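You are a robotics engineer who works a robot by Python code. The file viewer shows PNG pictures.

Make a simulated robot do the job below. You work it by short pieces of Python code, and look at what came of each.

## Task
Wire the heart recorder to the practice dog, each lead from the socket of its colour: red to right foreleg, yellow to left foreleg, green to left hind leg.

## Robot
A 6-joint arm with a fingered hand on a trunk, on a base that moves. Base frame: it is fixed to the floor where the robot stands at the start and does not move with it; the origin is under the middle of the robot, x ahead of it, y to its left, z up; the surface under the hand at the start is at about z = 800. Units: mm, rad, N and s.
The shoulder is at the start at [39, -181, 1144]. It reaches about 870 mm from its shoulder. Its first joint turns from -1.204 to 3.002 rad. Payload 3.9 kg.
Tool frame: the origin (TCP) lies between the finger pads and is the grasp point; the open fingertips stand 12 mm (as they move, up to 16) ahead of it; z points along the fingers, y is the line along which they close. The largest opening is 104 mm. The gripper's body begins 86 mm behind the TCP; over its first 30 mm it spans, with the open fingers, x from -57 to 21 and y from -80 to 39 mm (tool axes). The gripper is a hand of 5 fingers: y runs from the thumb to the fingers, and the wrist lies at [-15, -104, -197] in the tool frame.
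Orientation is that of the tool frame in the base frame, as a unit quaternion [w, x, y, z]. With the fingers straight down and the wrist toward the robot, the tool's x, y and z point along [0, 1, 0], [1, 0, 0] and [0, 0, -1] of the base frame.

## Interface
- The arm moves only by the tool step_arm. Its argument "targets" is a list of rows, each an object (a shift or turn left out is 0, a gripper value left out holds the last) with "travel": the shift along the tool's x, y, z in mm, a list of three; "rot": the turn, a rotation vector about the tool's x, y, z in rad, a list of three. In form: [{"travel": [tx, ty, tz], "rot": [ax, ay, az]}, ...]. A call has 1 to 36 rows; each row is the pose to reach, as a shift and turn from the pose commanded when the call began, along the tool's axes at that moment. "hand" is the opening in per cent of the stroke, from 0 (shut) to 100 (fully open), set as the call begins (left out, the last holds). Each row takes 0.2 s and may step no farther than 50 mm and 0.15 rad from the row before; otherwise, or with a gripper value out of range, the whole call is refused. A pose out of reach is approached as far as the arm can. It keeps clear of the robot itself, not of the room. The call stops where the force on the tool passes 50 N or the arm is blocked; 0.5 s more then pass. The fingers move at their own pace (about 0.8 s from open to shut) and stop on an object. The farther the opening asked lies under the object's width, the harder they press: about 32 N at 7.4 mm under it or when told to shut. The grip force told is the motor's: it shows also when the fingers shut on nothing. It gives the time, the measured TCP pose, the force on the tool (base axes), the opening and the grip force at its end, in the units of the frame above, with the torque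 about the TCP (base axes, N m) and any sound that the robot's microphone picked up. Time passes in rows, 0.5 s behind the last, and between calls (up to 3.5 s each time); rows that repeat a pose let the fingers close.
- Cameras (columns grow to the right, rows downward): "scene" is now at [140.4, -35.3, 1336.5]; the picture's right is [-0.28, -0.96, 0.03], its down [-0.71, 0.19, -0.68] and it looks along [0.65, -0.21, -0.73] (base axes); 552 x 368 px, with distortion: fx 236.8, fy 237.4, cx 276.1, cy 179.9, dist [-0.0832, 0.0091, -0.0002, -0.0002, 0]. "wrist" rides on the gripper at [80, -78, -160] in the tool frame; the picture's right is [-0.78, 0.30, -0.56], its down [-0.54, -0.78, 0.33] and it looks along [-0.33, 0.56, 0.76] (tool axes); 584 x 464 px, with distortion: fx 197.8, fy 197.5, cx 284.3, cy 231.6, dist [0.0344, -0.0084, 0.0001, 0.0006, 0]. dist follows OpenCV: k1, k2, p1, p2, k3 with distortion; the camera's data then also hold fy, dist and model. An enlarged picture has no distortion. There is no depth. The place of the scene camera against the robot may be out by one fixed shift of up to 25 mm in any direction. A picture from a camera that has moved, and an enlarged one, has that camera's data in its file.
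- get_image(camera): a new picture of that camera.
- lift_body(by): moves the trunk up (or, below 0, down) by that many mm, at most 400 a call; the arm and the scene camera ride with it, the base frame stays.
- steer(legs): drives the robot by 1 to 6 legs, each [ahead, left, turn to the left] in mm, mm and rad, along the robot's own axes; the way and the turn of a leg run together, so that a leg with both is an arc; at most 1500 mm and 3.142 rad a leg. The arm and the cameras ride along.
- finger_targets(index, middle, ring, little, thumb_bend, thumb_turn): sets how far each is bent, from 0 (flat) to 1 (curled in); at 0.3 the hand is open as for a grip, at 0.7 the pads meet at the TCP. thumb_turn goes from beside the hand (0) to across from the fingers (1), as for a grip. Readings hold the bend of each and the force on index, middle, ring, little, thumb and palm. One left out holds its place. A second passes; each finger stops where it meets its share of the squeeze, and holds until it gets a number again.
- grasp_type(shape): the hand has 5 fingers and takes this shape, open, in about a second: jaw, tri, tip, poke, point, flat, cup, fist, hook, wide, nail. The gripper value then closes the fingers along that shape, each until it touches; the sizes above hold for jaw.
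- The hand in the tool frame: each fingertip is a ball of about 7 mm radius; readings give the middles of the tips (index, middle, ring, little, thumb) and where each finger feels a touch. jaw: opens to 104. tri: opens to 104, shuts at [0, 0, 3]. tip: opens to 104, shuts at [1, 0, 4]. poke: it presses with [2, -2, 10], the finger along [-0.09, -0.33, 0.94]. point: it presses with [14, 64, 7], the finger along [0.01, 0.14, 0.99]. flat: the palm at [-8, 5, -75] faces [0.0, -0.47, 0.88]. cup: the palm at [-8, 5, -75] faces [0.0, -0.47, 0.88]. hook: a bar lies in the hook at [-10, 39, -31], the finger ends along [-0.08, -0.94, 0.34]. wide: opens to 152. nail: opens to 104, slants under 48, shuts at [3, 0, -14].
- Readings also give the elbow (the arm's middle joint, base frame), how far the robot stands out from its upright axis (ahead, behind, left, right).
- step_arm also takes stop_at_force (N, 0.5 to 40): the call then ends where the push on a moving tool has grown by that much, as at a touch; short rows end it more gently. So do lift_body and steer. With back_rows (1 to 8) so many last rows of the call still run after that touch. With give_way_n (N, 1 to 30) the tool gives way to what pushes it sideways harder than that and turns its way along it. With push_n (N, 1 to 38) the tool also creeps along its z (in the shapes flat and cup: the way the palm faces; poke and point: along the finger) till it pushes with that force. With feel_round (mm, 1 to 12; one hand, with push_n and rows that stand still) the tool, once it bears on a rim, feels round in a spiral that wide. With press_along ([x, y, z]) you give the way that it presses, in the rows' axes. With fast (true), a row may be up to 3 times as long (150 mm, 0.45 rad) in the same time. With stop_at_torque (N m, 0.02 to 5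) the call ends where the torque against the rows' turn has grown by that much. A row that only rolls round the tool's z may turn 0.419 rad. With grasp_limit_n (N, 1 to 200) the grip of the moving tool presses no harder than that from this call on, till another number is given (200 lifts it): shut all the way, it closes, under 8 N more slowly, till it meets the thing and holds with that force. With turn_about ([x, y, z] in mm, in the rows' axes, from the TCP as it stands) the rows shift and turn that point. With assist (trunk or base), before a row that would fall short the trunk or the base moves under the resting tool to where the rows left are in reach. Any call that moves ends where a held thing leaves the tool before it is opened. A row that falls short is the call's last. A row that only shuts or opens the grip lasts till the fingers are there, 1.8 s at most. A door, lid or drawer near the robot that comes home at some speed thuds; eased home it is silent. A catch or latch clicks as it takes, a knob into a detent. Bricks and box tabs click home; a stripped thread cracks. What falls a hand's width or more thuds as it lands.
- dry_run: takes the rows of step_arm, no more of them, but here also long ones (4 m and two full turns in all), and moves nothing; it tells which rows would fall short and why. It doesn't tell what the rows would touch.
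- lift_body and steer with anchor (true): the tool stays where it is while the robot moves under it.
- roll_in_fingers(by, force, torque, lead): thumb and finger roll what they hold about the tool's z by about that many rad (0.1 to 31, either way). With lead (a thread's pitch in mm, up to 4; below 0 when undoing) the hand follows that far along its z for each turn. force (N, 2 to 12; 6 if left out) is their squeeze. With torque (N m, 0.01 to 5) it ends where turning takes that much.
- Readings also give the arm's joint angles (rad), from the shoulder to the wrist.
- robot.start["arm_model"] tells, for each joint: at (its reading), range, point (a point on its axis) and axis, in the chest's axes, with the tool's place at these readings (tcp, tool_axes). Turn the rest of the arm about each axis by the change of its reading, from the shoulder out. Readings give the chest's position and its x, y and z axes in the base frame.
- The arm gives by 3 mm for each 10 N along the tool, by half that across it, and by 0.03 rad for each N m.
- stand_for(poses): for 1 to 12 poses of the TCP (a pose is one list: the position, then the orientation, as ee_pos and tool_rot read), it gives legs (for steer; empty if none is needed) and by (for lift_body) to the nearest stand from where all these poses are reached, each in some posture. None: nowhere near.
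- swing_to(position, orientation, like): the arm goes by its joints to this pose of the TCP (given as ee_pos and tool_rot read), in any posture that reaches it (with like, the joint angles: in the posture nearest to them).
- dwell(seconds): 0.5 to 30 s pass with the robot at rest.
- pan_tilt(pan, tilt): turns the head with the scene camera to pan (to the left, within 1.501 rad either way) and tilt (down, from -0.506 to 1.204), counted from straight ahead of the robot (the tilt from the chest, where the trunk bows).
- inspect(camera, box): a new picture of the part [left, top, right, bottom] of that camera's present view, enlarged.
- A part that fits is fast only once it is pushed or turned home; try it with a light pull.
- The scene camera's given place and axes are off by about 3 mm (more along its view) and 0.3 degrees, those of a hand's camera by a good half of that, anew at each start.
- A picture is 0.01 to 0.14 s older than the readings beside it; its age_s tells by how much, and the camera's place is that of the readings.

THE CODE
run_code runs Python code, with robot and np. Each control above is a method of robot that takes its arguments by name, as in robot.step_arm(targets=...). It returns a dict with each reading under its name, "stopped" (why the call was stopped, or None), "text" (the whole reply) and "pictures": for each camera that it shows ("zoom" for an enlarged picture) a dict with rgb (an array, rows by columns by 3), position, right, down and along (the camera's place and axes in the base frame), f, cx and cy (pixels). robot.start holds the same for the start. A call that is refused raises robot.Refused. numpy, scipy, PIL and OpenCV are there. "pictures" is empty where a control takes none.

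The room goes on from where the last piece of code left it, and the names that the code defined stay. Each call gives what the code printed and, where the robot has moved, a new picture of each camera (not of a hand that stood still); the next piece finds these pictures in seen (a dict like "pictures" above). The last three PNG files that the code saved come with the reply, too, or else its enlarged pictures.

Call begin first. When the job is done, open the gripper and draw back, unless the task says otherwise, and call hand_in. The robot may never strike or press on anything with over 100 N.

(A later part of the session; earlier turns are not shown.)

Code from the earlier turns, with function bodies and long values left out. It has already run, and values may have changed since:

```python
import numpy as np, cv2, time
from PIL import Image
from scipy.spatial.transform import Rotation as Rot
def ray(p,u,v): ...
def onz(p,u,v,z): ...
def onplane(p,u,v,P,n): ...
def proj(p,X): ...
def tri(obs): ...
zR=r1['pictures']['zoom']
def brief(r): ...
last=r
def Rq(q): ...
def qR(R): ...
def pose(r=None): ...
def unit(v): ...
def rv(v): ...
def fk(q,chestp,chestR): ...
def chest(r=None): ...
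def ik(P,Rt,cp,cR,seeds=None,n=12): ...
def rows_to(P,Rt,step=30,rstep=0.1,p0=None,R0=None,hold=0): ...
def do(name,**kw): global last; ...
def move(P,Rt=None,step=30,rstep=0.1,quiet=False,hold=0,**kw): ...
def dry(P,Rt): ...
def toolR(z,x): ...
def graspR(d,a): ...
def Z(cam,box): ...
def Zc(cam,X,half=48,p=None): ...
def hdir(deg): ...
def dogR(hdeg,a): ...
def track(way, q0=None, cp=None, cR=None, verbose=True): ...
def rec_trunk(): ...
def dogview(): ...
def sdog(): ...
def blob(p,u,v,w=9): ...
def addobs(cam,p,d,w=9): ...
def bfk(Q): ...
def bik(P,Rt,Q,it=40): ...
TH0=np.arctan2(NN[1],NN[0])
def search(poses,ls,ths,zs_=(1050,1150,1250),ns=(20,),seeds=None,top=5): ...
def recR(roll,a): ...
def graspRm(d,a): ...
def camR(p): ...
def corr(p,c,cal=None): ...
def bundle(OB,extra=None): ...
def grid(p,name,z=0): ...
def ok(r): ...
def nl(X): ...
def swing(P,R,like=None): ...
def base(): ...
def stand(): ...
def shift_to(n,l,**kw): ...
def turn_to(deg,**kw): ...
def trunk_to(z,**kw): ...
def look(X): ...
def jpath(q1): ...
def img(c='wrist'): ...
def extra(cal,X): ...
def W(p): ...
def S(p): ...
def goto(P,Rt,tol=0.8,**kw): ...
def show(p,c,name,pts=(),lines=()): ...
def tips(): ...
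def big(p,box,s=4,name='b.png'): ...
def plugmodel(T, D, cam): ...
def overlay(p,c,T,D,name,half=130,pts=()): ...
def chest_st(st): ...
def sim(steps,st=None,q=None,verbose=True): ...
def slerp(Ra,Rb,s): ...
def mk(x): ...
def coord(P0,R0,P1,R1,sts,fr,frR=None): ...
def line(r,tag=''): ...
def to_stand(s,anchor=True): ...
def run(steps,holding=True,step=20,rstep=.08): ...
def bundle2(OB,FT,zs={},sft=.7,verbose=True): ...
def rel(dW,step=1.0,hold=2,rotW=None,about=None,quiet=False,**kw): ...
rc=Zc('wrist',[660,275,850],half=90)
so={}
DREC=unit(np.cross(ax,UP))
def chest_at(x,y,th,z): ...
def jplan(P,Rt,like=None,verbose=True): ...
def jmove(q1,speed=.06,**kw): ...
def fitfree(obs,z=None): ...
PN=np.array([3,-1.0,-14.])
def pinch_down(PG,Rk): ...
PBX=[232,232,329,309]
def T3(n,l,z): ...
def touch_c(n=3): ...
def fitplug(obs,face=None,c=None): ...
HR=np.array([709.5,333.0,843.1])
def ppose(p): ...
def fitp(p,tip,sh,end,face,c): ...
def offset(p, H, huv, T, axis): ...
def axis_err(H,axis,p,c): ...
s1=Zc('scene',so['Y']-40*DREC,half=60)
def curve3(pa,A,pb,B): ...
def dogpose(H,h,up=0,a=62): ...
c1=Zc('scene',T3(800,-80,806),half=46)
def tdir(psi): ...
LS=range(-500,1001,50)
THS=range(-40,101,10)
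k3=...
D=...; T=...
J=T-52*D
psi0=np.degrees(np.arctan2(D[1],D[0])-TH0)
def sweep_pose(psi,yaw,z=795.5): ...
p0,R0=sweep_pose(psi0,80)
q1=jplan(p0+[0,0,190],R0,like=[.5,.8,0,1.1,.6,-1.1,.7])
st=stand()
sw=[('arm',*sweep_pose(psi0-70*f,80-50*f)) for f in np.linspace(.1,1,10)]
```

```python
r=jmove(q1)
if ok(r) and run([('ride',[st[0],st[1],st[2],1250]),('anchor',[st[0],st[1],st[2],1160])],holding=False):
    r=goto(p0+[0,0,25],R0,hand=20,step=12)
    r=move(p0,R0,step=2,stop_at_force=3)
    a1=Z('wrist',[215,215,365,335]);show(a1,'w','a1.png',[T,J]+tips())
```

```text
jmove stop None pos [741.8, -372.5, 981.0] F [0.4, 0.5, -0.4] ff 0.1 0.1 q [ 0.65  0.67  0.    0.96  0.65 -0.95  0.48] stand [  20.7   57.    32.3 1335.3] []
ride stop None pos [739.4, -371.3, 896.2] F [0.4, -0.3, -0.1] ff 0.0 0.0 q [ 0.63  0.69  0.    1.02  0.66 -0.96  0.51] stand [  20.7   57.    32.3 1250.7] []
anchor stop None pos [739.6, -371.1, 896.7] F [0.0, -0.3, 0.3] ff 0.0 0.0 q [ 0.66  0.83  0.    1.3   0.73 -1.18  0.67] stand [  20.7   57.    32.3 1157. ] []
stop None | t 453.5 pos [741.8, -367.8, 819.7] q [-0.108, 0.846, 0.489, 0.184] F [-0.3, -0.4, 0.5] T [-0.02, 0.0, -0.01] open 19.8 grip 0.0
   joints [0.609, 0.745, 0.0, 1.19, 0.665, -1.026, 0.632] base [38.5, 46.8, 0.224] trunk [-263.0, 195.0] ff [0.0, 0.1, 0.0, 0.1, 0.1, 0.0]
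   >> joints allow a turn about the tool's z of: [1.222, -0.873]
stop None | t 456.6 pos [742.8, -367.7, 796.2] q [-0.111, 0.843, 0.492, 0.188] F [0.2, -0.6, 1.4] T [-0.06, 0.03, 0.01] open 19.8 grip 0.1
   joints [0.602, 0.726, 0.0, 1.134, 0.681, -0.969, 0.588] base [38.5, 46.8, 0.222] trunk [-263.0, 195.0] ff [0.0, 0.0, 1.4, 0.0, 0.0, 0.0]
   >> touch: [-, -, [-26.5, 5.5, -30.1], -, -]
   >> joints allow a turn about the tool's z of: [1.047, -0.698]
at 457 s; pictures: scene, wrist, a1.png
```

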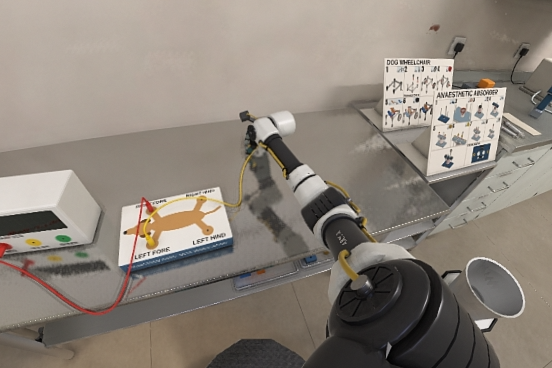

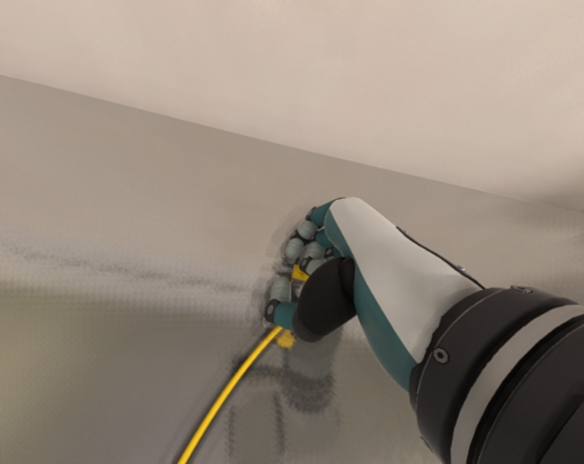

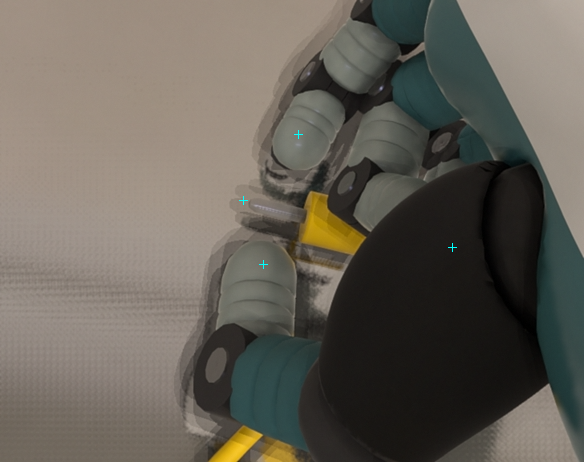

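```python
def sweep_pose(psi,yaw,z=795.3):
    R=graspR(tdir(yaw),75);X=J+43*tdir(psi);p=X-R@PN;p[2]=z;return p,R
way=[sweep_pose(psi0-70*f,80-50*f) for f in np.linspace(0,1,21)]
def follow(way,**kw):
    P0,R0=pose();rows=[{'travel':(R0.T@(p-P0)).tolist(),'rot':Rot.from_matrix(R0.T@R).as_rotvec().tolist()} for p,R in way]
    r=do('step_arm',targets=rows,**kw);brief(r);return r
w=sim([('arm',*way[0]),('arm',*way[10]),('arm',*way[20])])
if w and w>.2:
    r=move(way[0][0]+[0,0,3],way[0][1],step=2,rstep=.04)
    r=move(*way[0],step=1,stop_at_force=3)
    r=follow(way[1:11],stop_at_force=4)
    a1=Z('wrist',[215,215,365,335])
```

```text
arm [  20.7   57.    32.2 1157.1] tcp [ 821. -103.  795.] q [ 0.66  0.65  0.    1.11  0.46 -1.06  0.56] margin 0.80 sv 0.27 jump 0.11 elbow [ 396. -161.  948.] lowest over table 948
arm [  20.7   57.    32.2 1157.1] tcp [ 846. -112.  795.] q [ 0.8   0.53  0.    0.91  0.04 -1.08  1.02] margin 0.68 sv 0.25 jump 0.09 elbow [ 413. -112.  956.] lowest over table 947
arm [  20.7   57.    32.2 1157.1] tcp [ 861. -134.  795.] q [ 1.04  0.46  0.    0.5  -0.32 -1.08  1.47] margin 0.46 sv 0.13 jump 0.13 elbow [ 444.  -66. 1003.] lowest over table 960
stop None | t 458.1 pos [740.3, -369.5, 797.6] q [-0.063, 0.856, 0.501, 0.112] F [-0.5, 0.2, 0.5] T [0.01, 0.0, -0.01] open 19.8 grip 0.1
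   joints [0.656, 0.665, 0.0, 1.129, 0.457, -1.075, 0.571] base [38.5, 46.8, 0.224] trunk [-263.0, 195.0] ff [0.0, 0.0, 0.0, 0.1, 0.1, 0.0]
   >> joints allow a turn about the tool's z of: [1.047, -0.873]
stop None | t 459.3 pos [739.7, -371.9, 796.2] q [-0.067, 0.855, 0.501, 0.113] F [0.7, 0.6, -0.5] T [-0.03, -0.01, 0.03] open 19.8 grip 0.0
   joints [0.656, 0.668, 0.0, 1.121, 0.469, -1.07, 0.564] base [38.5, 46.8, 0.224] trunk [-263.0, 195.0] ff [0.1, 0.1, 0.0, 0.1, 0.0, 0.0]
   >> joints allow a turn about the tool's z of: [1.047, -0.873]
stop None | t 461.9 pos [760.3, -387.2, 795.8] q [-0.042, 0.944, 0.301, 0.124] F [0.4, -0.2, -0.1] T [0.03, 0.03, 0.02] open 19.8 grip 0.1
   joints [0.792, 0.546, 0.0, 0.93, 0.047, -1.098, 1.018] base [38.5, 46.8, 0.224] trunk [-263.0, 195.0] ff [0.0, 0.0, 0.1, 0.0, 0.1, 0.0]
   >> joints allow a turn about the tool's z of: [0.524, -1.222]
at 462 s; pictures: scene, wrist, 507_zoom.png
```

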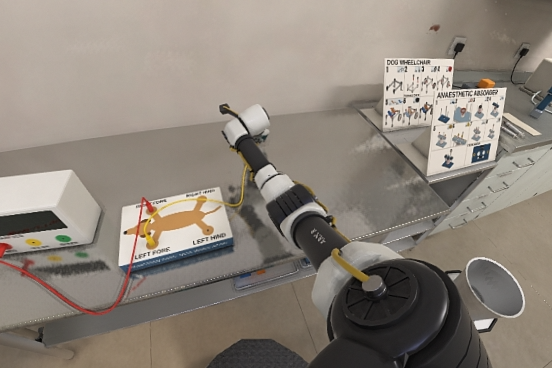

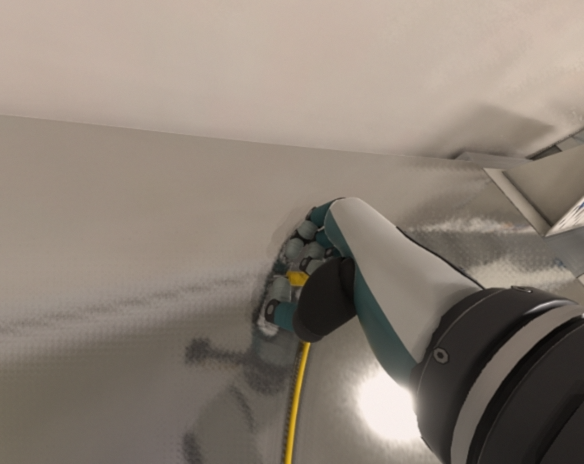

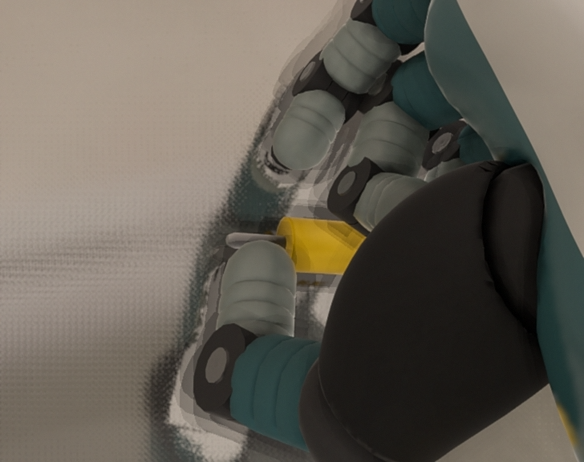

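```python
r=follow(way[11:],stop_at_force=4)
P,R=pose()
r=move(P+[0,0,25],R,step=5)
r=move(P-45*tdir(30)+[0,0,70],graspR(tdir(30),65),step=10)
k3=Zc('wrist',J+20*tdir(30),half=60)
```

```text
stop None | t 465.3 pos [767.8, -413.7, 794.2] q [-0.011, 0.987, 0.091, 0.133] F [1.3, -0.6, 0.1] T [-0.01, -0.01, -0.03] open 19.8 grip 0.0
   joints [1.021, 0.469, 0.0, 0.527, -0.307, -1.093, 1.464] base [38.5, 46.8, 0.224] trunk [-263.0, 195.0] ff [0.0, 0.0, 0.0, 0.0, 0.0, 0.1]
   >> joints allow a turn about the tool's z of: [0.0, -1.571]
stop None | t 466.8 pos [767.7, -412.9, 819.6] q [-0.011, 0.987, 0.091, 0.133] F [0.4, -0.1, -0.6] T [0.0, 0.0, 0.02] open 19.8 grip 0.0
   joints [1.011, 0.483, 0.0, 0.63, -0.281, -1.18, 1.426] base [38.5, 46.8, 0.224] trunk [-263.0, 195.0] ff [0.0, 0.0, 0.0, 0.0, 0.0, 0.0]
   >> joints allow a turn about the tool's z of: [0.175, -1.745]
stop None | t 469.1 pos [722.9, -422.0, 865.2] q [-0.019, 0.973, 0.089, 0.213] F [0.9, -1.0, 0.5] T [0.02, -0.01, -0.03] open 19.8 grip 0.0
   joints [0.658, 0.642, 0.0, 1.251, -0.031, -1.375, 1.532] base [38.5, 46.8, 0.224] trunk [-263.0, 195.0] ff [0.0, 0.0, 0.0, 0.1, 0.0, 0.1]
   >> joints allow a turn about the tool's z of: [0.873, -2.269]
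at 469 s; pictures: scene, wrist, 513_zoom.png
```

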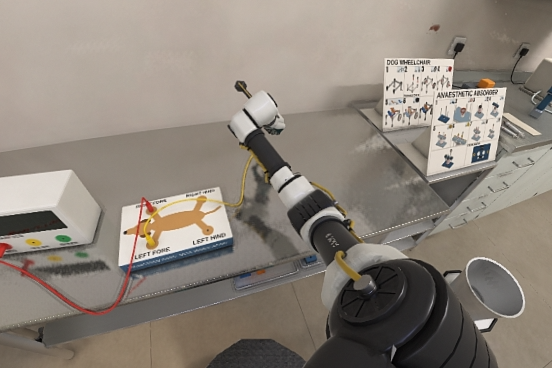

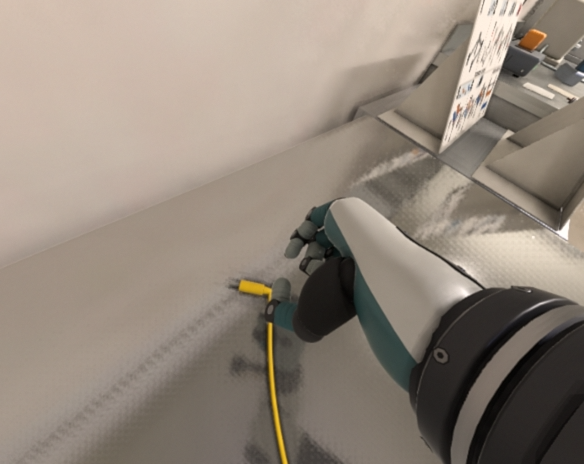

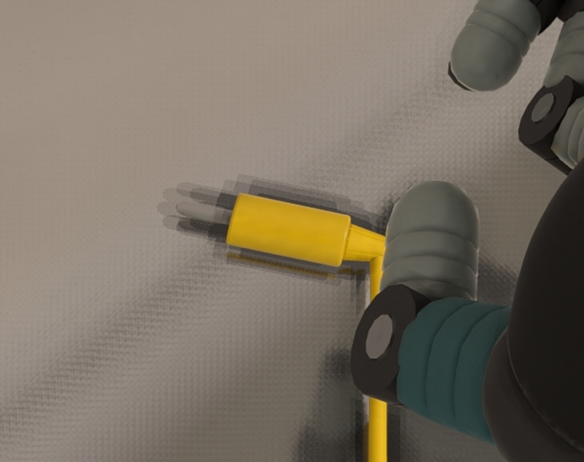

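```python
T,D=fitfree([(W(k3),0,176,207,.7),(W(k3),14,233,219,.4),(W(k3),42,346,241,.4),(W(k3),52,387,248,.8)],806.5)
d=unit(D*[1,1,0]);Rk=graspR(d,65);G=T-31*D;PG=G-Rk@PN;print(nl(PG))
w=sim([('arm',PG+[0,0,30],Rk),('arm',PG,Rk)])
r=goto(PG+[0,0,40],Rk,hand=20,step=12)
r=goto(PG+[0,0,17],Rk,step=6)
a1=Zc('wrist',G);show(a1,'w','a1.png',[T,T-52*D,G]+tips())
```

```text
tip [ 772.313 -400.876  806.325] dir [ 0.941  0.337 -0.004] psi 39.2 res [-0.3  0.2 -0.1 -0.2  0.3 -0.  -0.1  0.2 -0.1  0. ]
[ 841. -139.  793.]
arm [  20.7   57.    32.3 1157.7] tcp [ 841. -139.  823.] q [ 0.67  0.6   0.    1.1   0.01 -1.15  1.41] margin 0.74 sv 0.31 jump 0.11 elbow [ 395. -143.  941.] lowest over table 941
arm [  20.7   57.    32.3 1157.7] tcp [ 841. -139.  793.] q [ 0.66  0.57  0.    1.03 -0.02 -1.07  1.43] margin 0.72 sv 0.30 jump 0.04 elbow [ 391. -138.  936.] lowest over table 936
stop None | t 470.9 pos [746.6, -410.9, 834.4] q [-0.037, 0.961, 0.17, 0.214] F [0.1, -0.3, 0.3] T [0.01, 0.0, 0.02] open 19.8 grip 0.0
   joints [0.672, 0.618, 0.0, 1.148, 0.026, -1.19, 1.395] base [38.5, 46.8, 0.224] trunk [-263.0, 195.0] ff [0.0, 0.0, 0.1, 0.0, 0.1, 0.0]
   >> joints allow a turn about the tool's z of: [0.873, -1.745]
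stop None | t 472.2 pos [747.0, -410.9, 808.3] q [-0.037, 0.962, 0.166, 0.214] F [1.3, 0.4, 0.7] T [-0.02, 0.04, 0.01] open 19.8 grip 0.1
   joints [0.66, 0.595, 0.0, 1.089, 0.0, -1.126, 1.417] base [38.5, 46.8, 0.224] trunk [-263.0, 195.0] ff [0.0, 0.0, 0.0, 0.0, 0.0, 0.0]
   >> joints allow a turn about the tool's z of: [0.698, -1.745]
at 472 s; pictures: scene, wrist, a1.png
```

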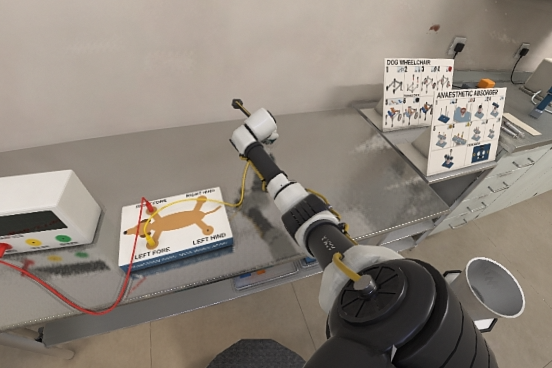

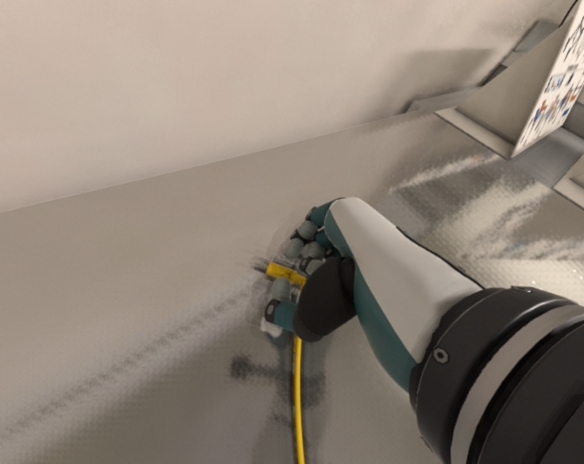

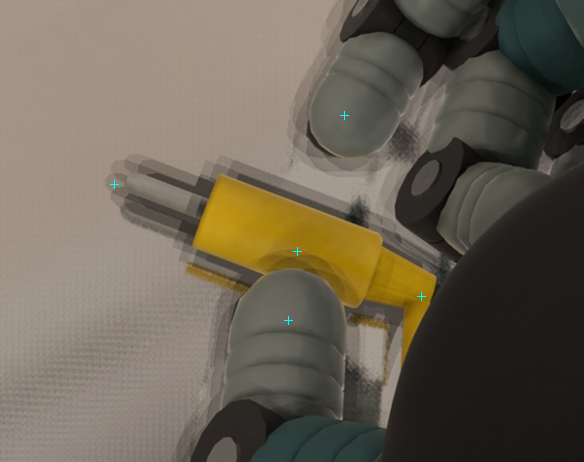

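```python
print(pinch_down(PG-1.5*d,Rk));e1=Z('wrist',PBX)
HY=so['Y']+(HR-so['R']);Rr=recR(35,62)
print('rec Y');search([(HY-12*DREC,Rr),(HY-90*DREC+[0,0,100],Rr)],range(500,1001,50),range(-30,31,10),zs_=(1250,1330),ns=(35,),top=4)
```

```text
stop stopped in row 13: the force on the tool changed by as much as was asked; the commanded pose now lies on the row's line, as far along as the tool got | t 475.4 pos [744.3, -412.6, 794.7] q [-0.038, 0.962, 0.165, 0.214] F [1.1, 0.6, 0.9] T [0.05, -0.02, 0.02] open 21.1 grip 0.1
   joints [0.648, 0.588, 0.0, 1.059, -0.007, -1.087, 1.428] base [38.5, 46.8, 0.224] trunk [-262.0, 195.0] ff [0.3, 0.0, 0.0, 0.0, 1.1, 0.1]
   >> touch: [[-2.8, 21.7, -7.7], -, -, -, [-1.9, -21.0, -7.4]]
   >> joints allow a turn about the tool's z of: [0.698, -1.571]
   >> stopped in row 13: the force on the tool changed by as much as was asked; the commanded pose now lies on the row's line, as far along as the tool got
stop None | t 477.2 pos [744.1, -412.5, 794.6] q [-0.037, 0.962, 0.167, 0.214] F [-0.9, -0.3, 1.2] T [0.04, 0.02, 0.01] open 21.2 grip 0.0
   joints [0.649, 0.588, 0.0, 1.058, -0.009, -1.087, 1.428] base [38.5, 46.8, 0.224] trunk [-262.0, 195.0] ff [0.2, 0.0, 0.0, 0.0, 1.7, 0.1]
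   >> mean force: [0.48, -0.02, 1.8]
   >> touch: [-, -, -, -, [-2.5, -21.0, -7.8]]
   >> joints allow a turn about the tool's z of: [0.698, -1.571]
[array([ 747.681, -428.845,  808.842]), array([ 733.221, -396.421,  808.677])]
stop None | t 480.3 pos [744.2, -412.4, 794.7] q [-0.037, 0.962, 0.166, 0.213] F [-0.2, 0.1, 1.5] T [-0.03, 0.03, -0.01] open 7.3 grip 3.0
   joints [0.648, 0.588, 0.0, 1.059, -0.009, -1.086, 1.429] base [38.5, 46.8, 0.224] trunk [-262.0, 195.0] ff [4.3, 0.1, 0.1, 0.0, 3.0, 0.0]
   >> mean force: [-0.23, -0.04, 1.27]
   >> touch: [[1.3, 7.5, -11.0], -, -, -, [2.9, -7.7, -14.1]]
   >> joints allow a turn about the tool's z of: [0.698, -1.571]
[array([ 744.915, -423.191,  807.885]), array([ 736.   , -400.784,  809.8  ])] [[2.9, 10.4, -13.2], [-8.4, -2.9, -53.4], [-24.9, -5.6, -61.2], [-35.9, -6.6, -66.8], [2.9, -13.7, -15.3]]
stop None | t 481.7 pos [744.3, -411.4, 793.8] q [-0.038, 0.962, 0.165, 0.213] F [-0.7, -0.2, 1.9] T [-0.05, 0.02, 0.01] open 7.4 grip 6.6
   joints [0.648, 0.586, 0.0, 1.058, -0.009, -1.086, 1.428] base [38.5, 46.8, 0.224] trunk [-262.0, 195.0] ff [6.7, 0.0, 0.0, 0.0, 6.4, 0.0]
   >> mean force: [0.03, -0.28, 1.84]
   >> touch: [[3.3, 4.9, -13.7], -, -, -, [2.5, -6.7, -14.3]]
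   >> joints allow a turn about the tool's z of: [0.698, -1.571]
stop None | t 484.5 pos [745.1, -410.9, 799.0] q [-0.038, 0.962, 0.165, 0.215] F [0.6, 0.3, 0.4] T [0.0, 0.03, -0.01] open 5.4 grip 13.5
   joints [0.649, 0.59, 0.0, 1.072, -0.005, -1.101, 1.426] base [38.5, 46.8, 0.224] trunk [-262.0, 195.0] ff [11.0, 0.0, 0.0, 0.0, 10.9, 0.0]
   >> mean force: [-0.02, 0.31, 0.0]
   >> touch: [[3.4, 3.5, -11.6], -, -, -, [3.0, -8.0, -12.9]]
   >> joints allow a turn about the tool's z of: [0.698, -1.571]
[[3.6, 8.1, -14.2], [-8.2, -1.0, -58.4], [-25.6, -4.8, -65.1], [-37.5, -6.4, -70.1], [3.0, -12.9, -15.1]]
True
rec Y
  0.54 (35, 900, 0, 1330) [ 0.21  0.44  0.    1.4   0.34 -1.24  1.88] [-0.13  0.81  0.    1.97  0.6  -1.39  2.23] elbow z [1045, 1103]
  0.52 (35, 1000, -10, 1330) [ 0.61  0.37  0.    0.85  0.36 -1.1   1.51] [ 0.26  0.62  0.    1.59  0.57 -1.45  1.77] elbow z [1095, 1079]
  0.50 (35, 950, 0, 1330) [ 0.26  0.53  0.    1.27  0.45 -1.18  1.8 ] [-0.18  0.98  0.    1.87  0.74 -1.23  2.22] elbow z [1063, 1146]
  0.46 (35, 850, 0, 1330) [ 0.19  0.33  0.    1.48  0.22 -1.3   1.92] [-0.07  0.59  0.    2.04  0.42 -1.55  2.18] elbow z [1030, 1057]
at 485 s; pictures: scene, wrist, 527_zoom.png
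```

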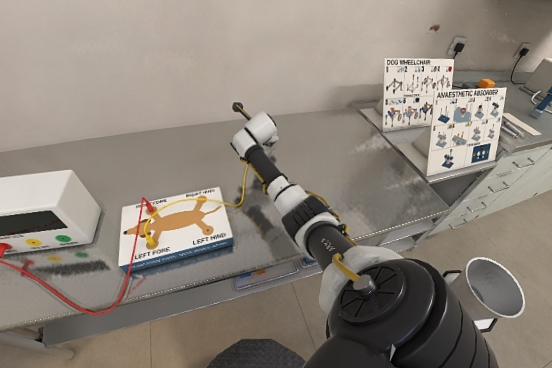

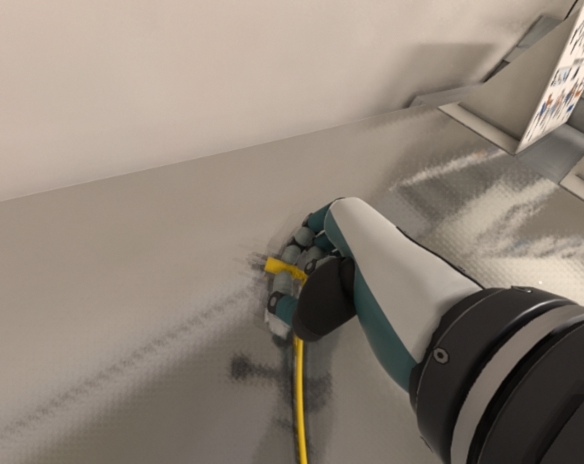

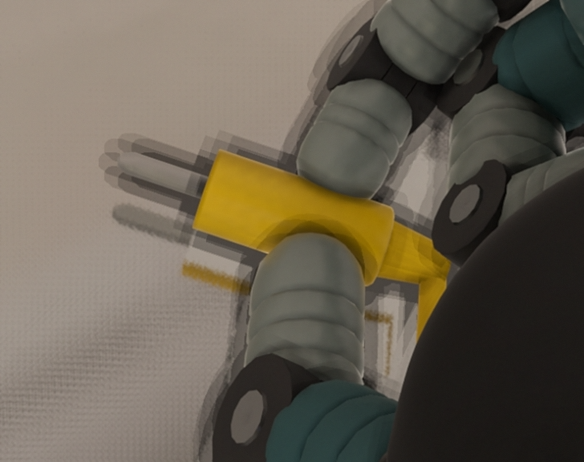

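```python
P,R=pose();st=stand()
steps=[('arm',P+[-25,5,80],R),('arm',T3(730,-150,900),R),('ride',[st[0],st[1],st[2],1240]),('anchor',[st[0],st[1],st[2],1330]),('arm',T3(680,-170,985),slerp(R,Rr,.3)),('anchor',[st[0],st[1],20,1330]),('anchor',[22,130,20,1330]),('arm',T3(600,-200,985),slerp(R,Rr,.7)),('anchor',[22,130,10,1330]),('arm',T3(540,-230,990),Rr),('anchor',[25,170,0,1330]),('arm',T3(470,-230,1000),Rr)]
w=sim(steps+[('ride',[36,890,0,1330]),('arm',HY-80*DREC,Rr),('arm',HY-14*DREC,Rr)]);print(w)
```

```text
arm [  20.7   57.    32.3 1157.7] tcp [ 814. -143.  879.] q [ 0.59  0.69  0.    1.37  0.1  -1.36  1.44] margin 0.65 sv 0.32 jump 0.12 elbow [ 386. -178.  945.] lowest over table 938
arm [  20.7   57.    32.3 1157.7] tcp [ 730. -150.  900.] q [ 0.19  0.99  0.    1.85  0.34 -1.48  1.79] margin 0.52 sv 0.16 jump 0.17 elbow [ 336. -288.  978.] lowest over table 943
ride [  20.7   57.    32.3 1240. ] tcp [ 730. -150.  982.] q [ 0.24  0.87  0.    1.77  0.25 -1.51  1.67] margin 0.50 sv 0.22 jump 0.12 elbow [ 331. -263. 1038.] lowest over table 1038
anchor [  20.7   57.    32.3 1330. ] tcp [ 730. -150.  982.] q [ 0.18  0.69  0.    1.58  0.08 -1.3   1.64] margin 0.56 sv 0.26 jump 0.07 elbow [ 302. -232. 1087.] lowest over table 1052
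arm [  20.7   57.    32.3 1330. ] tcp [ 680. -170.  985.] q [-0.06  0.9   0.    1.81  0.3  -1.4   2.1 ] margin 0.61 sv 0.21 jump 0.17 elbow [ 279. -302. 1125.] lowest over table 1094
anchor [  20.7   57.    20.  1330. ] tcp [ 680. -170.  985.] q [ 0.35  0.4   0.    1.59 -0.03 -1.46  1.62] margin 0.54 sv 0.28 jump 0.17 elbow [ 262. -189. 1057.] lowest over table 9999
anchor [  22.  130.   20. 1330.] tcp [ 680. -170.  985.] q [ 0.26  0.62  0.    1.59  0.18 -1.37  1.66] margin 0.58 sv 0.35 jump 0.11 elbow [ 253. -187. 1081.] lowest over table 9999
arm [  22.  130.   20. 1330.] tcp [ 600. -200.  985.] q [-0.17  1.04  0.    1.91  0.58 -1.33  2.37] margin 0.58 sv 0.15 jump 0.22 elbow [ 193. -307. 1164.] lowest over table 9999
anchor [  22.  130.   10. 1330.] tcp [ 600. -200.  985.] q [ 0.26  0.52  0.    1.74  0.25 -1.57  1.88] margin 0.43 sv 0.24 jump 0.23 elbow [ 194. -194. 1063.] lowest over table 9999
arm [  22.  130.   10. 1330.] tcp [ 540. -230.  990.] q [-0.02  0.88  0.    1.96  0.64 -1.51  2.39] margin 0.41 sv 0.20 jump 0.19 elbow [ 133. -295. 1120.] lowest over table 9999
anchor [  25.  170.    0. 1330.] tcp [ 540. -230.  990.] q [ 0.3   0.54  0.    1.74  0.43 -1.65  2.  ] margin 0.36 sv 0.25 jump 0.15 elbow [ 147. -183. 1070.] lowest over table 9999
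arm [  25.  170.    0. 1330.] tcp [ 470. -230. 1000.] q [-0.01  0.83  0.    2.05  0.65 -1.56  2.27] margin 0.37 sv 0.19 jump 0.18 elbow [  63. -258. 1110.] lowest over table 9999
ride [  36.  890.    0. 1330.] tcp [ 481.  490. 1000.] q [-0.01  0.83  0.    2.05  0.65 -1.56  2.27] margin 0.45 sv 0.19 jump 0.00 elbow [  74.  462. 1110.] lowest over table 9999
arm [  36.  890.    0. 1330.] tcp [473. 486. 844.] q [-0.06  0.52  0.    1.69  0.38 -1.25  2.02] margin 0.49 sv 0.22 jump 0.07 elbow [  59.  542. 1044.] lowest over table 9999
arm [  36.  890.    0. 1330.] tcp [538. 481. 844.] q [ 0.2   0.42  0.    1.43  0.32 -1.25  1.89] margin 0.57 sv 0.42 jump 0.14 elbow [ 133.  570. 1042.] lowest over table 9999
0.3559771082455032
at 485 s; pictures: none, as the robot has not moved
```

```python
if run(steps+[('ride',[30,500,0,1330])]):
    look(T3(500,200,850));p1=Zc('scene',T3(500,160,870),half=90)
```

```text
arm stop None pos [721.5, -406.1, 880.3] F [0.1, -0.5, -0.1] ff 11.0 11.0 q [ 0.6   0.7   0.    1.38  0.1  -1.36  1.43] stand [  20.7   57.    32.3 1157.7] []
arm stop None pos [637.6, -384.2, 899.9] F [0.1, 0.5, 0.7] ff 11.9 11.0 q [ 0.18  1.02  0.    1.86  0.36 -1.49  1.8 ] stand [  20.7   57.    32.3 1157.7] []
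ride stop None pos [637.2, -384.6, 980.9] F [0.0, -0.1, 0.4] ff 11.6 10.8 q [ 0.23  0.88  0.    1.78  0.26 -1.51  1.68] stand [  20.6   56.9   32.3 1241.2] []
anchor stop None pos [637.1, -384.2, 981.1] F [0.5, -0.2, 0.4] ff 11.5 10.9 q [ 0.17  0.7   0.    1.59  0.08 -1.31  1.64] stand [  20.7   57.    32.3 1331.1] []
arm stop None pos [585.0, -388.9, 987.2] F [-1.0, -0.5, -0.3] ff 11.7 10.9 q [-0.06  0.92  0.    1.81  0.32 -1.4   2.1 ] stand [  20.7   57.    32.3 1330.9] []
anchor stop None pos [584.7, -388.1, 985.3] F [-0.1, -0.7, 0.9] ff 11.7 11.0 q [ 0.37  0.41  0.    1.59 -0.03 -1.47  1.61] stand [  15.7   61.    20.  1331.2] []
anchor stop None pos [586.6, -388.4, 985.4] F [-0.2, -0.3, -0.2] ff 11.5 11.2 q [ 0.26  0.63  0.    1.61  0.18 -1.4   1.66] stand [  24.5  130.5   19.9 1331.1] []
arm stop None pos [497.2, -388.7, 986.1] F [-0.2, 0.5, 0.4] ff 12.0 12.0 q [-0.21  1.09  0.    1.95  0.59 -1.32  2.43] stand [  24.5  130.3   19.9 1331. ] []
anchor stop None pos [498.4, -387.8, 987.0] F [0.1, -0.1, 0.4] ff 11.9 12.0 q [ 0.25  0.53  0.    1.77  0.25 -1.59  1.9 ] stand [  23.7  130.3   10.2 1330.9] []
arm stop None pos [431.4, -397.2, 988.8] F [-0.7, 1.0, 0.4] ff 12.3 12.1 q [-0.04  0.9   0.    1.99  0.64 -1.51  2.42] stand [  23.7  130.3   10.2 1330.8] []
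anchor stop None pos [432.1, -398.7, 987.5] F [0.0, 0.1, -0.4] ff 11.8 11.7 q [ 0.29  0.53  0.    1.76  0.41 -1.65  2.  ] stand [  23.4  161.3   -0.1 1331.5] []
arm stop None pos [365.5, -372.8, 1000.7] F [0.0, -0.3, -1.1] ff 11.6 11.8 q [ 0.    0.82  0.    2.07  0.63 -1.59  2.27] stand [  23.5  161.2   -0.1 1331.1] []
ride stop None pos [485.4, -53.9, 1001.8] F [0.5, -0.6, -0.6] ff 11.6 11.8 q [-0.    0.82  0.    2.07  0.63 -1.59  2.27] stand [  32.3  504.3   -0.  1331.8] []
at 512 s; pictures: scene, wrist, 545_zoom.png
```

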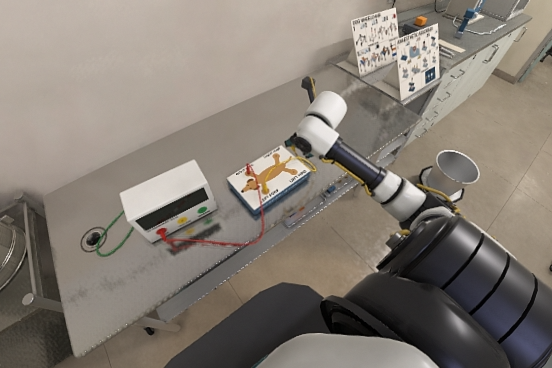

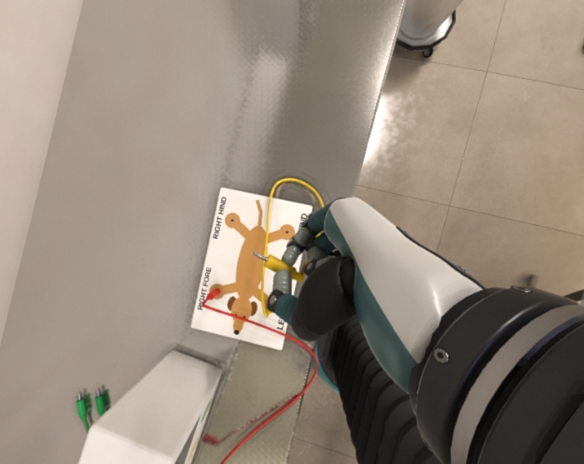

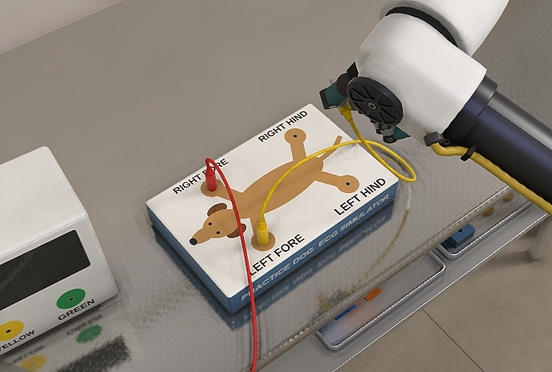

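```python
P,R=pose()
steps=[('arm',T3(400,130,985),Rr),('ride',[30,680,0,1330])]
w=sim(steps)
if w and w>.15 and run(steps):
    look(T3(500,250,850));p1=Zc('scene',T3(470,220,870),half=90)
```

```text
arm FAIL 3 / 3 [-0.42   1.106  0.     2.305  0.675 -1.313  2.602]
at 512 s; pictures: none, as the robot has not moved
```

```python
for tgt in [T3(420,170,985),T3(400,190,985),T3(400,220,980)]:
    print(sim([('arm',tgt,Rr)]))
steps=[('arm',T3(405,190,985),Rr),('ride',[30,640,0,1330])]
w=sim(steps,verbose=False)
if w and w>.15 and run(steps):
    look(T3(500,250,850));p1=Zc('scene',T3(470,220,870),half=90)
```

```text
arm [  32.3  504.3   -0.  1331.8] tcp [420. 170. 985.] q [-0.19  0.69  0.    2.29  0.46 -1.65  2.35] margin 0.22 sv 0.15 jump 0.08 elbow [  24.  110. 1078.] lowest over table 9999
0.2200528442518226
arm [  32.3  504.3   -0.  1331.8] tcp [400. 190. 985.] q [-0.23  0.61  0.    2.37  0.39 -1.7   2.33] margin 0.14 sv 0.14 jump 0.11 elbow [  10.  132. 1063.] lowest over table 9999
0.144440281870843
arm [  32.3  504.3   -0.  1331.8] tcp [400. 220. 980.] q [-0.15  0.32  0.    2.36  0.17 -1.82  2.12] margin 0.15 sv 0.17 jump 0.15 elbow [  25.  216. 1019.] lowest over table 9999
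0.1542172677751461
arm stop None pos [444.4, 44.3, 983.9] F [-0.7, 0.2, 0.0] ff 10.4 10.3 q [-0.19  0.57  0.    2.36  0.36 -1.73  2.29] stand [  32.3  504.3   -0.  1329.9] []
ride stop None pos [489.0, 176.9, 985.8] F [0.4, 0.5, -0.1] ff 10.4 10.0 q [-0.19  0.56  0.    2.36  0.36 -1.74  2.29] stand [  26.4  642.7    0.1 1331.2] []
at 518 s; pictures: scene, wrist, 551_zoom.png
```

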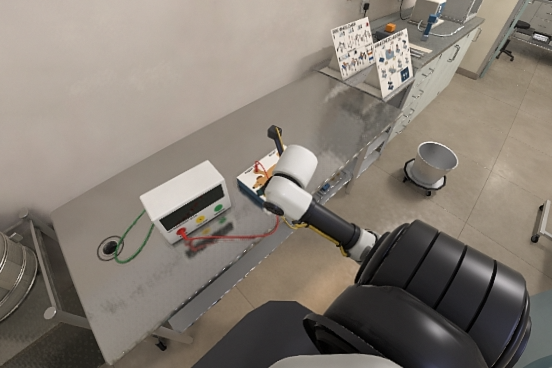

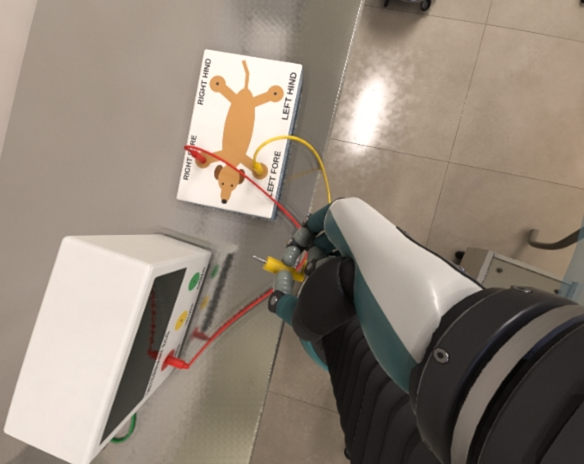

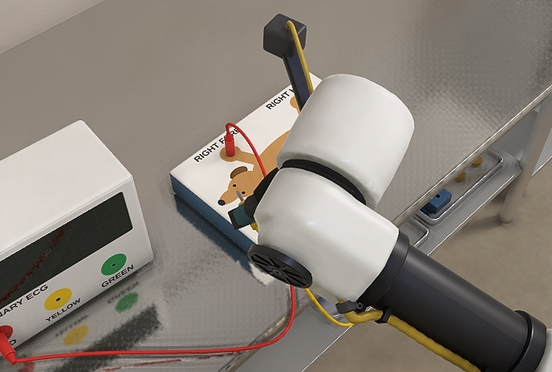

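```python
Tt=np.array([33,-3,-5.])
steps=[('ride',[35,795,0,1330]),('arm',T3(455,480,940),Rr),('anchor',[36,890,0,1330]),('arm',HY-50*DREC+[0,0,45]-Rr@Tt,Rr),('arm',HY-30*DREC-Rr@Tt,Rr)]
w=sim(steps)
if w and w>.12 and run(steps,step=12):
    look(HY);c=touch_c(2);e1=Z('wrist',PBX);f1=Zc('wrist',HY);big(e1,[100,110,280,250],5,'b1.png')
    Image.fromarray(e1['rgb']).save('b0.png');Image.fromarray(f1['rgb']).save('b2.png')
```

```text
ride [  35.  795.    0. 1330.] tcp [409. 481. 986.] q [-0.19  0.56  0.    2.36  0.36 -1.74  2.29] margin 0.16 sv 0.15 jump 0.00 elbow [  22.  435. 1052.] lowest over table 9999
arm [  35.  795.    0. 1330.] tcp [455. 480. 940.] q [-0.05  0.37  0.    2.1   0.22 -1.66  2.09] margin 0.28 sv 0.21 jump 0.13 elbow [  59.  492. 1022.] lowest over table 9999
anchor [  36.  890.    0. 1330.] tcp [455. 480. 940.] q [-0.17  0.83  0.    2.    0.59 -1.37  2.26] margin 0.43 sv 0.22 jump 0.16 elbow [  37.  463. 1107.] lowest over table 9999
arm [  36.  890.    0. 1330.] tcp [477. 495. 871.] q [-0.05  0.54  0.    1.77  0.39 -1.33  2.05] margin 0.62 sv 0.30 jump 0.17 elbow [  61.  537. 1047.] lowest over table 9999
arm [  36.  890.    0. 1330.] tcp [496. 493. 826.] q [ 0.04  0.44  0.    1.56  0.32 -1.22  1.95] margin 0.59 sv 0.42 jump 0.11 elbow [  87.  566. 1034.] lowest over table 9999
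ride stop None pos [550.1, 318.5, 986.6] F [-0.1, 0.2, 0.2] ff 10.3 10.2 q [-0.18  0.56  0.    2.36  0.35 -1.74  2.29] stand [  36.2  797.5   -0.  1331. ] []
arm stop None pos [589.0, 299.7, 937.5] F [-0.4, 0.7, -0.8] ff 10.5 10.3 q [-0.06  0.38  0.    2.11  0.22 -1.66  2.1 ] stand [  36.3  797.4   -0.  1330.7] []
anchor stop None pos [588.4, 297.4, 937.6] F [0.1, 0.0, 0.5] ff 10.9 10.4 q [-0.18  0.84  0.    2.01  0.58 -1.37  2.28] stand [  39.3  888.1   -0.1 1330.1] []
arm stop None pos [615.2, 308.4, 872.2] F [0.3, 0.4, 0.2] ff 11.0 10.4 q [-0.06  0.53  0.    1.8   0.37 -1.34  2.07] stand [  39.4  888.    -0.1 1330.8] []
arm stop None pos [631.7, 301.5, 825.6] F [-0.7, 0.5, 0.1] ff 10.9 11.1 q [ 0.02  0.44  0.    1.59  0.31 -1.23  1.96] stand [  39.4  888.    -0.1 1330.8] []
at 530 s; pictures: scene, wrist, b1.png, b0.png, b2.png
```

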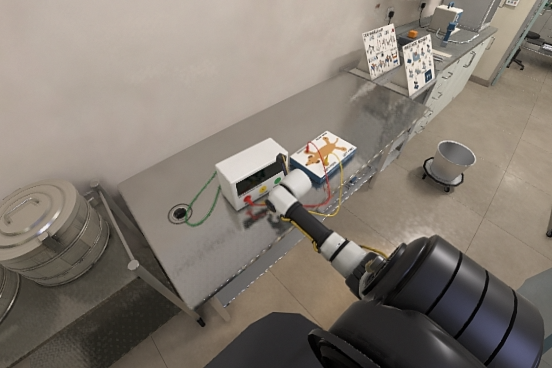

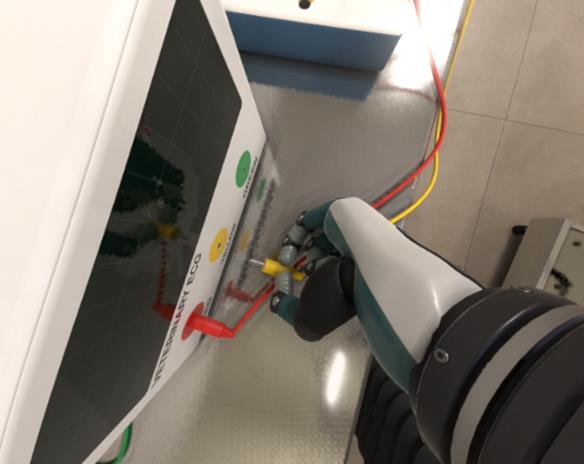

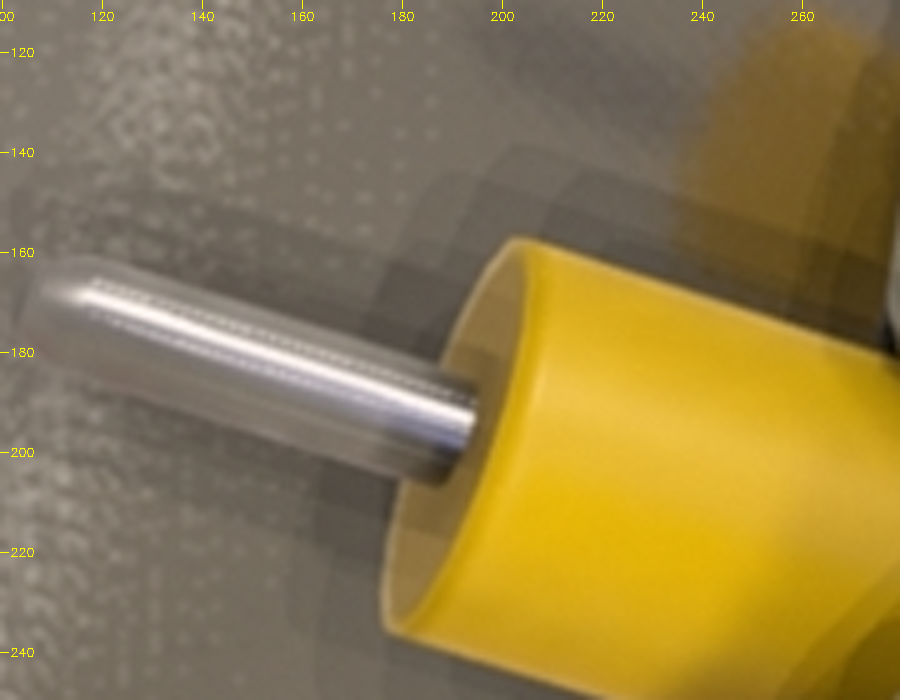

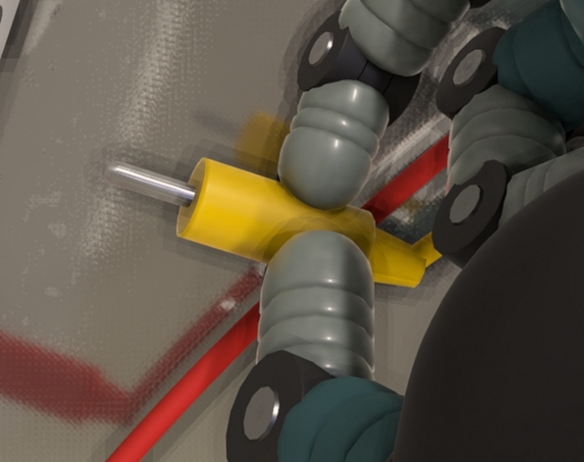

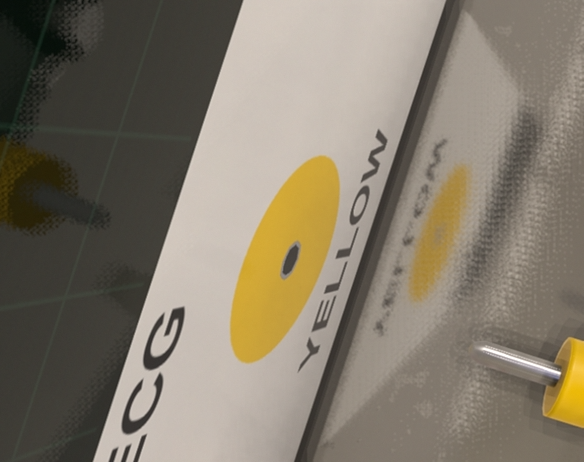

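```python
print(last['fingertips'],c,last['text'].split('touch:')[1].split('\n')[0])
Tt,Dt=fitp(e1,(105,170),(190,196.5),(421,271),.25,c)
hy=blob(f1,291,260,14)
X,e=tri([(W(f1),*hy),(W(rc),283,264),(S(zR),292,244),(S(s1),251,175)][:3]);print(X,e,HY)
HY=(X+HY)/2
a_,lat,v=offset(f1,HY,hy,Tt,DREC)
r=rel(lat+DREC*(a_-4.5),step=2,hold=2,stop_at_force=4)
HB2=[218,222,315,299]
e2=Z('wrist',HB2);big(e2,[110,160,270,280],6,'b1.png');Image.fromarray(e2['rgb']).save('b0.png')
```

```text
[[6.1, 6.5, -12.7], [-7.7, -1.3, -57.8], [-24.9, -3.3, -65.6], [-36.5, -6.0, -70.5], [2.0, -10.2, -14.5]] [ 3.425 -2.125 -7.65 ]  [[4.2, 3.7, -7.0], -, -, -, [2.8, -8.5, -8.1]]
tip [33.859 -6.898 -1.96 ] dir [ 0.971 -0.152  0.183] a 79.3 side -8.7 pinch s 31.3 face 0.23 res [-0.7 -0.4  1.6  0.8 -1.  -0.4 -0.   0.   0.  -0.6]
[680.932 269.53  843.498] [0.3, 0.51, 0.81] [680.64  268.512 843.785]
along 29.6  away from camera -1.0  sideways -3.7   (hole vs model [-0.1  0.7 -0. ])
stop None | t 533.6 pos [654.4, 286.4, 824.4] q [-0.239, 0.89, -0.262, 0.286] F [0.1, 0.1, -0.5] T [0.01, 0.0, 0.0] open 2.3 grip 13.5
   joints [0.117, 0.417, 0.0, 1.482, 0.304, -1.223, 1.918] base [332.8, 824.2, -0.342] trunk [-434.0, 23.0] ff [11.1, 0.0, 0.1, 0.0, 11.0, 0.1]
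   >> mean force: [0.14, -0.05, -0.31]
   >> touch: [[4.1, 4.3, -6.9], -, -, -, [2.4, -7.2, -8.4]]
   >> joints allow a turn about the tool's z of: [1.396, -1.222]
at 534 s; pictures: scene, wrist, b1.png, b0.png
```

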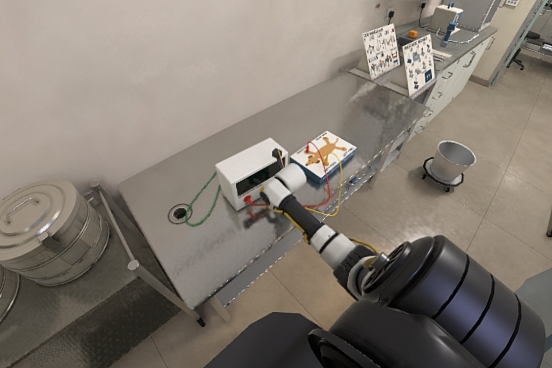

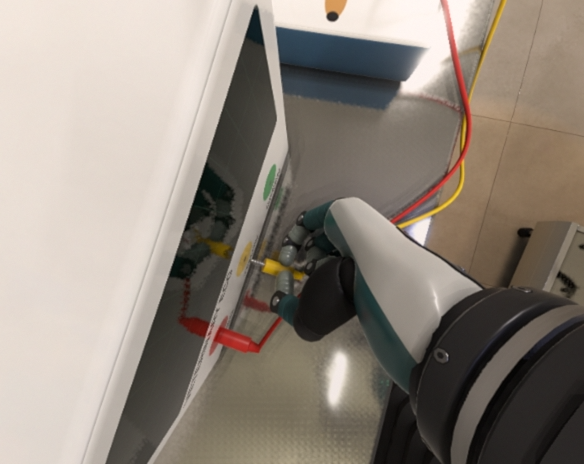

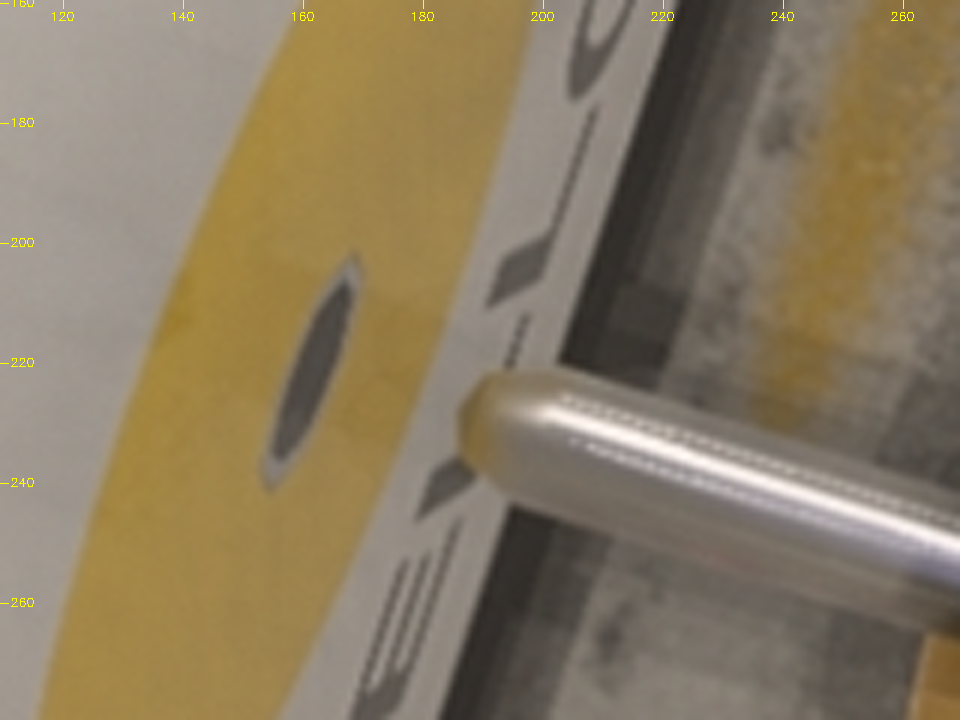

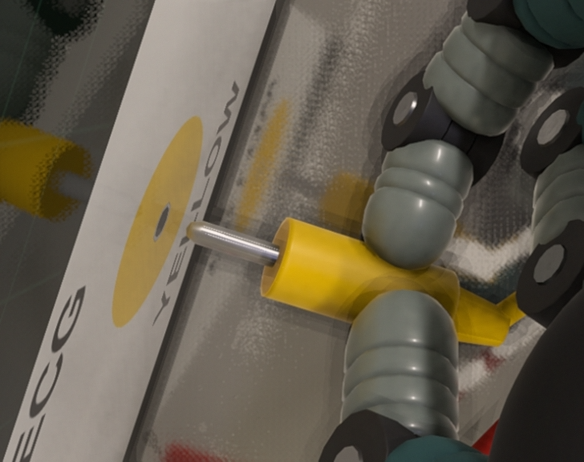

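```python
P,R=ppose(e2);Dw=R@Dt;yv=Rr[:,1];ug=np.cross(yv,DREC)
ang=np.arcsin(Dw@yv);print(np.degrees(ang))
Dw2=unit(Dw-yv*(Dw@yv));w=np.cross(Dw,Dw2);w=unit(w)*np.arcsin(np.linalg.norm(w))
r=rel(-1*DREC,rotW=w,about=Tt,hold=3,stop_at_force=4)
c=touch_c(2);e2=Z('wrist',HB2);big(e2,[110,160,270,280],6,'b1.png');Image.fromarray(e2['rgb']).save('b0.png');print(c)
```

```text
-8.58497417321081
stop None | t 535.4 pos [653.5, 290.1, 828.0] q [-0.247, 0.872, -0.329, 0.265] F [-0.1, 0.2, -0.1] T [0.0, 0.0, 0.01] open 2.3 grip 13.5
   joints [0.162, 0.396, 0.0, 1.47, 0.291, -1.346, 2.025] base [332.8, 824.2, -0.342] trunk [-434.0, 23.0] ff [10.9, 0.0, 0.0, 0.0, 11.0, 0.0]
   >> mean force: [0.03, -0.06, -0.23]
   >> touch: [[4.2, 4.0, -7.1], -, -, -, [3.3, -9.0, -8.2]]
   >> joints allow a turn about the tool's z of: [1.396, -1.396]
[ 3.675 -2.225 -7.275]
at 536 s; pictures: scene, wrist, b1.png, b0.png
```

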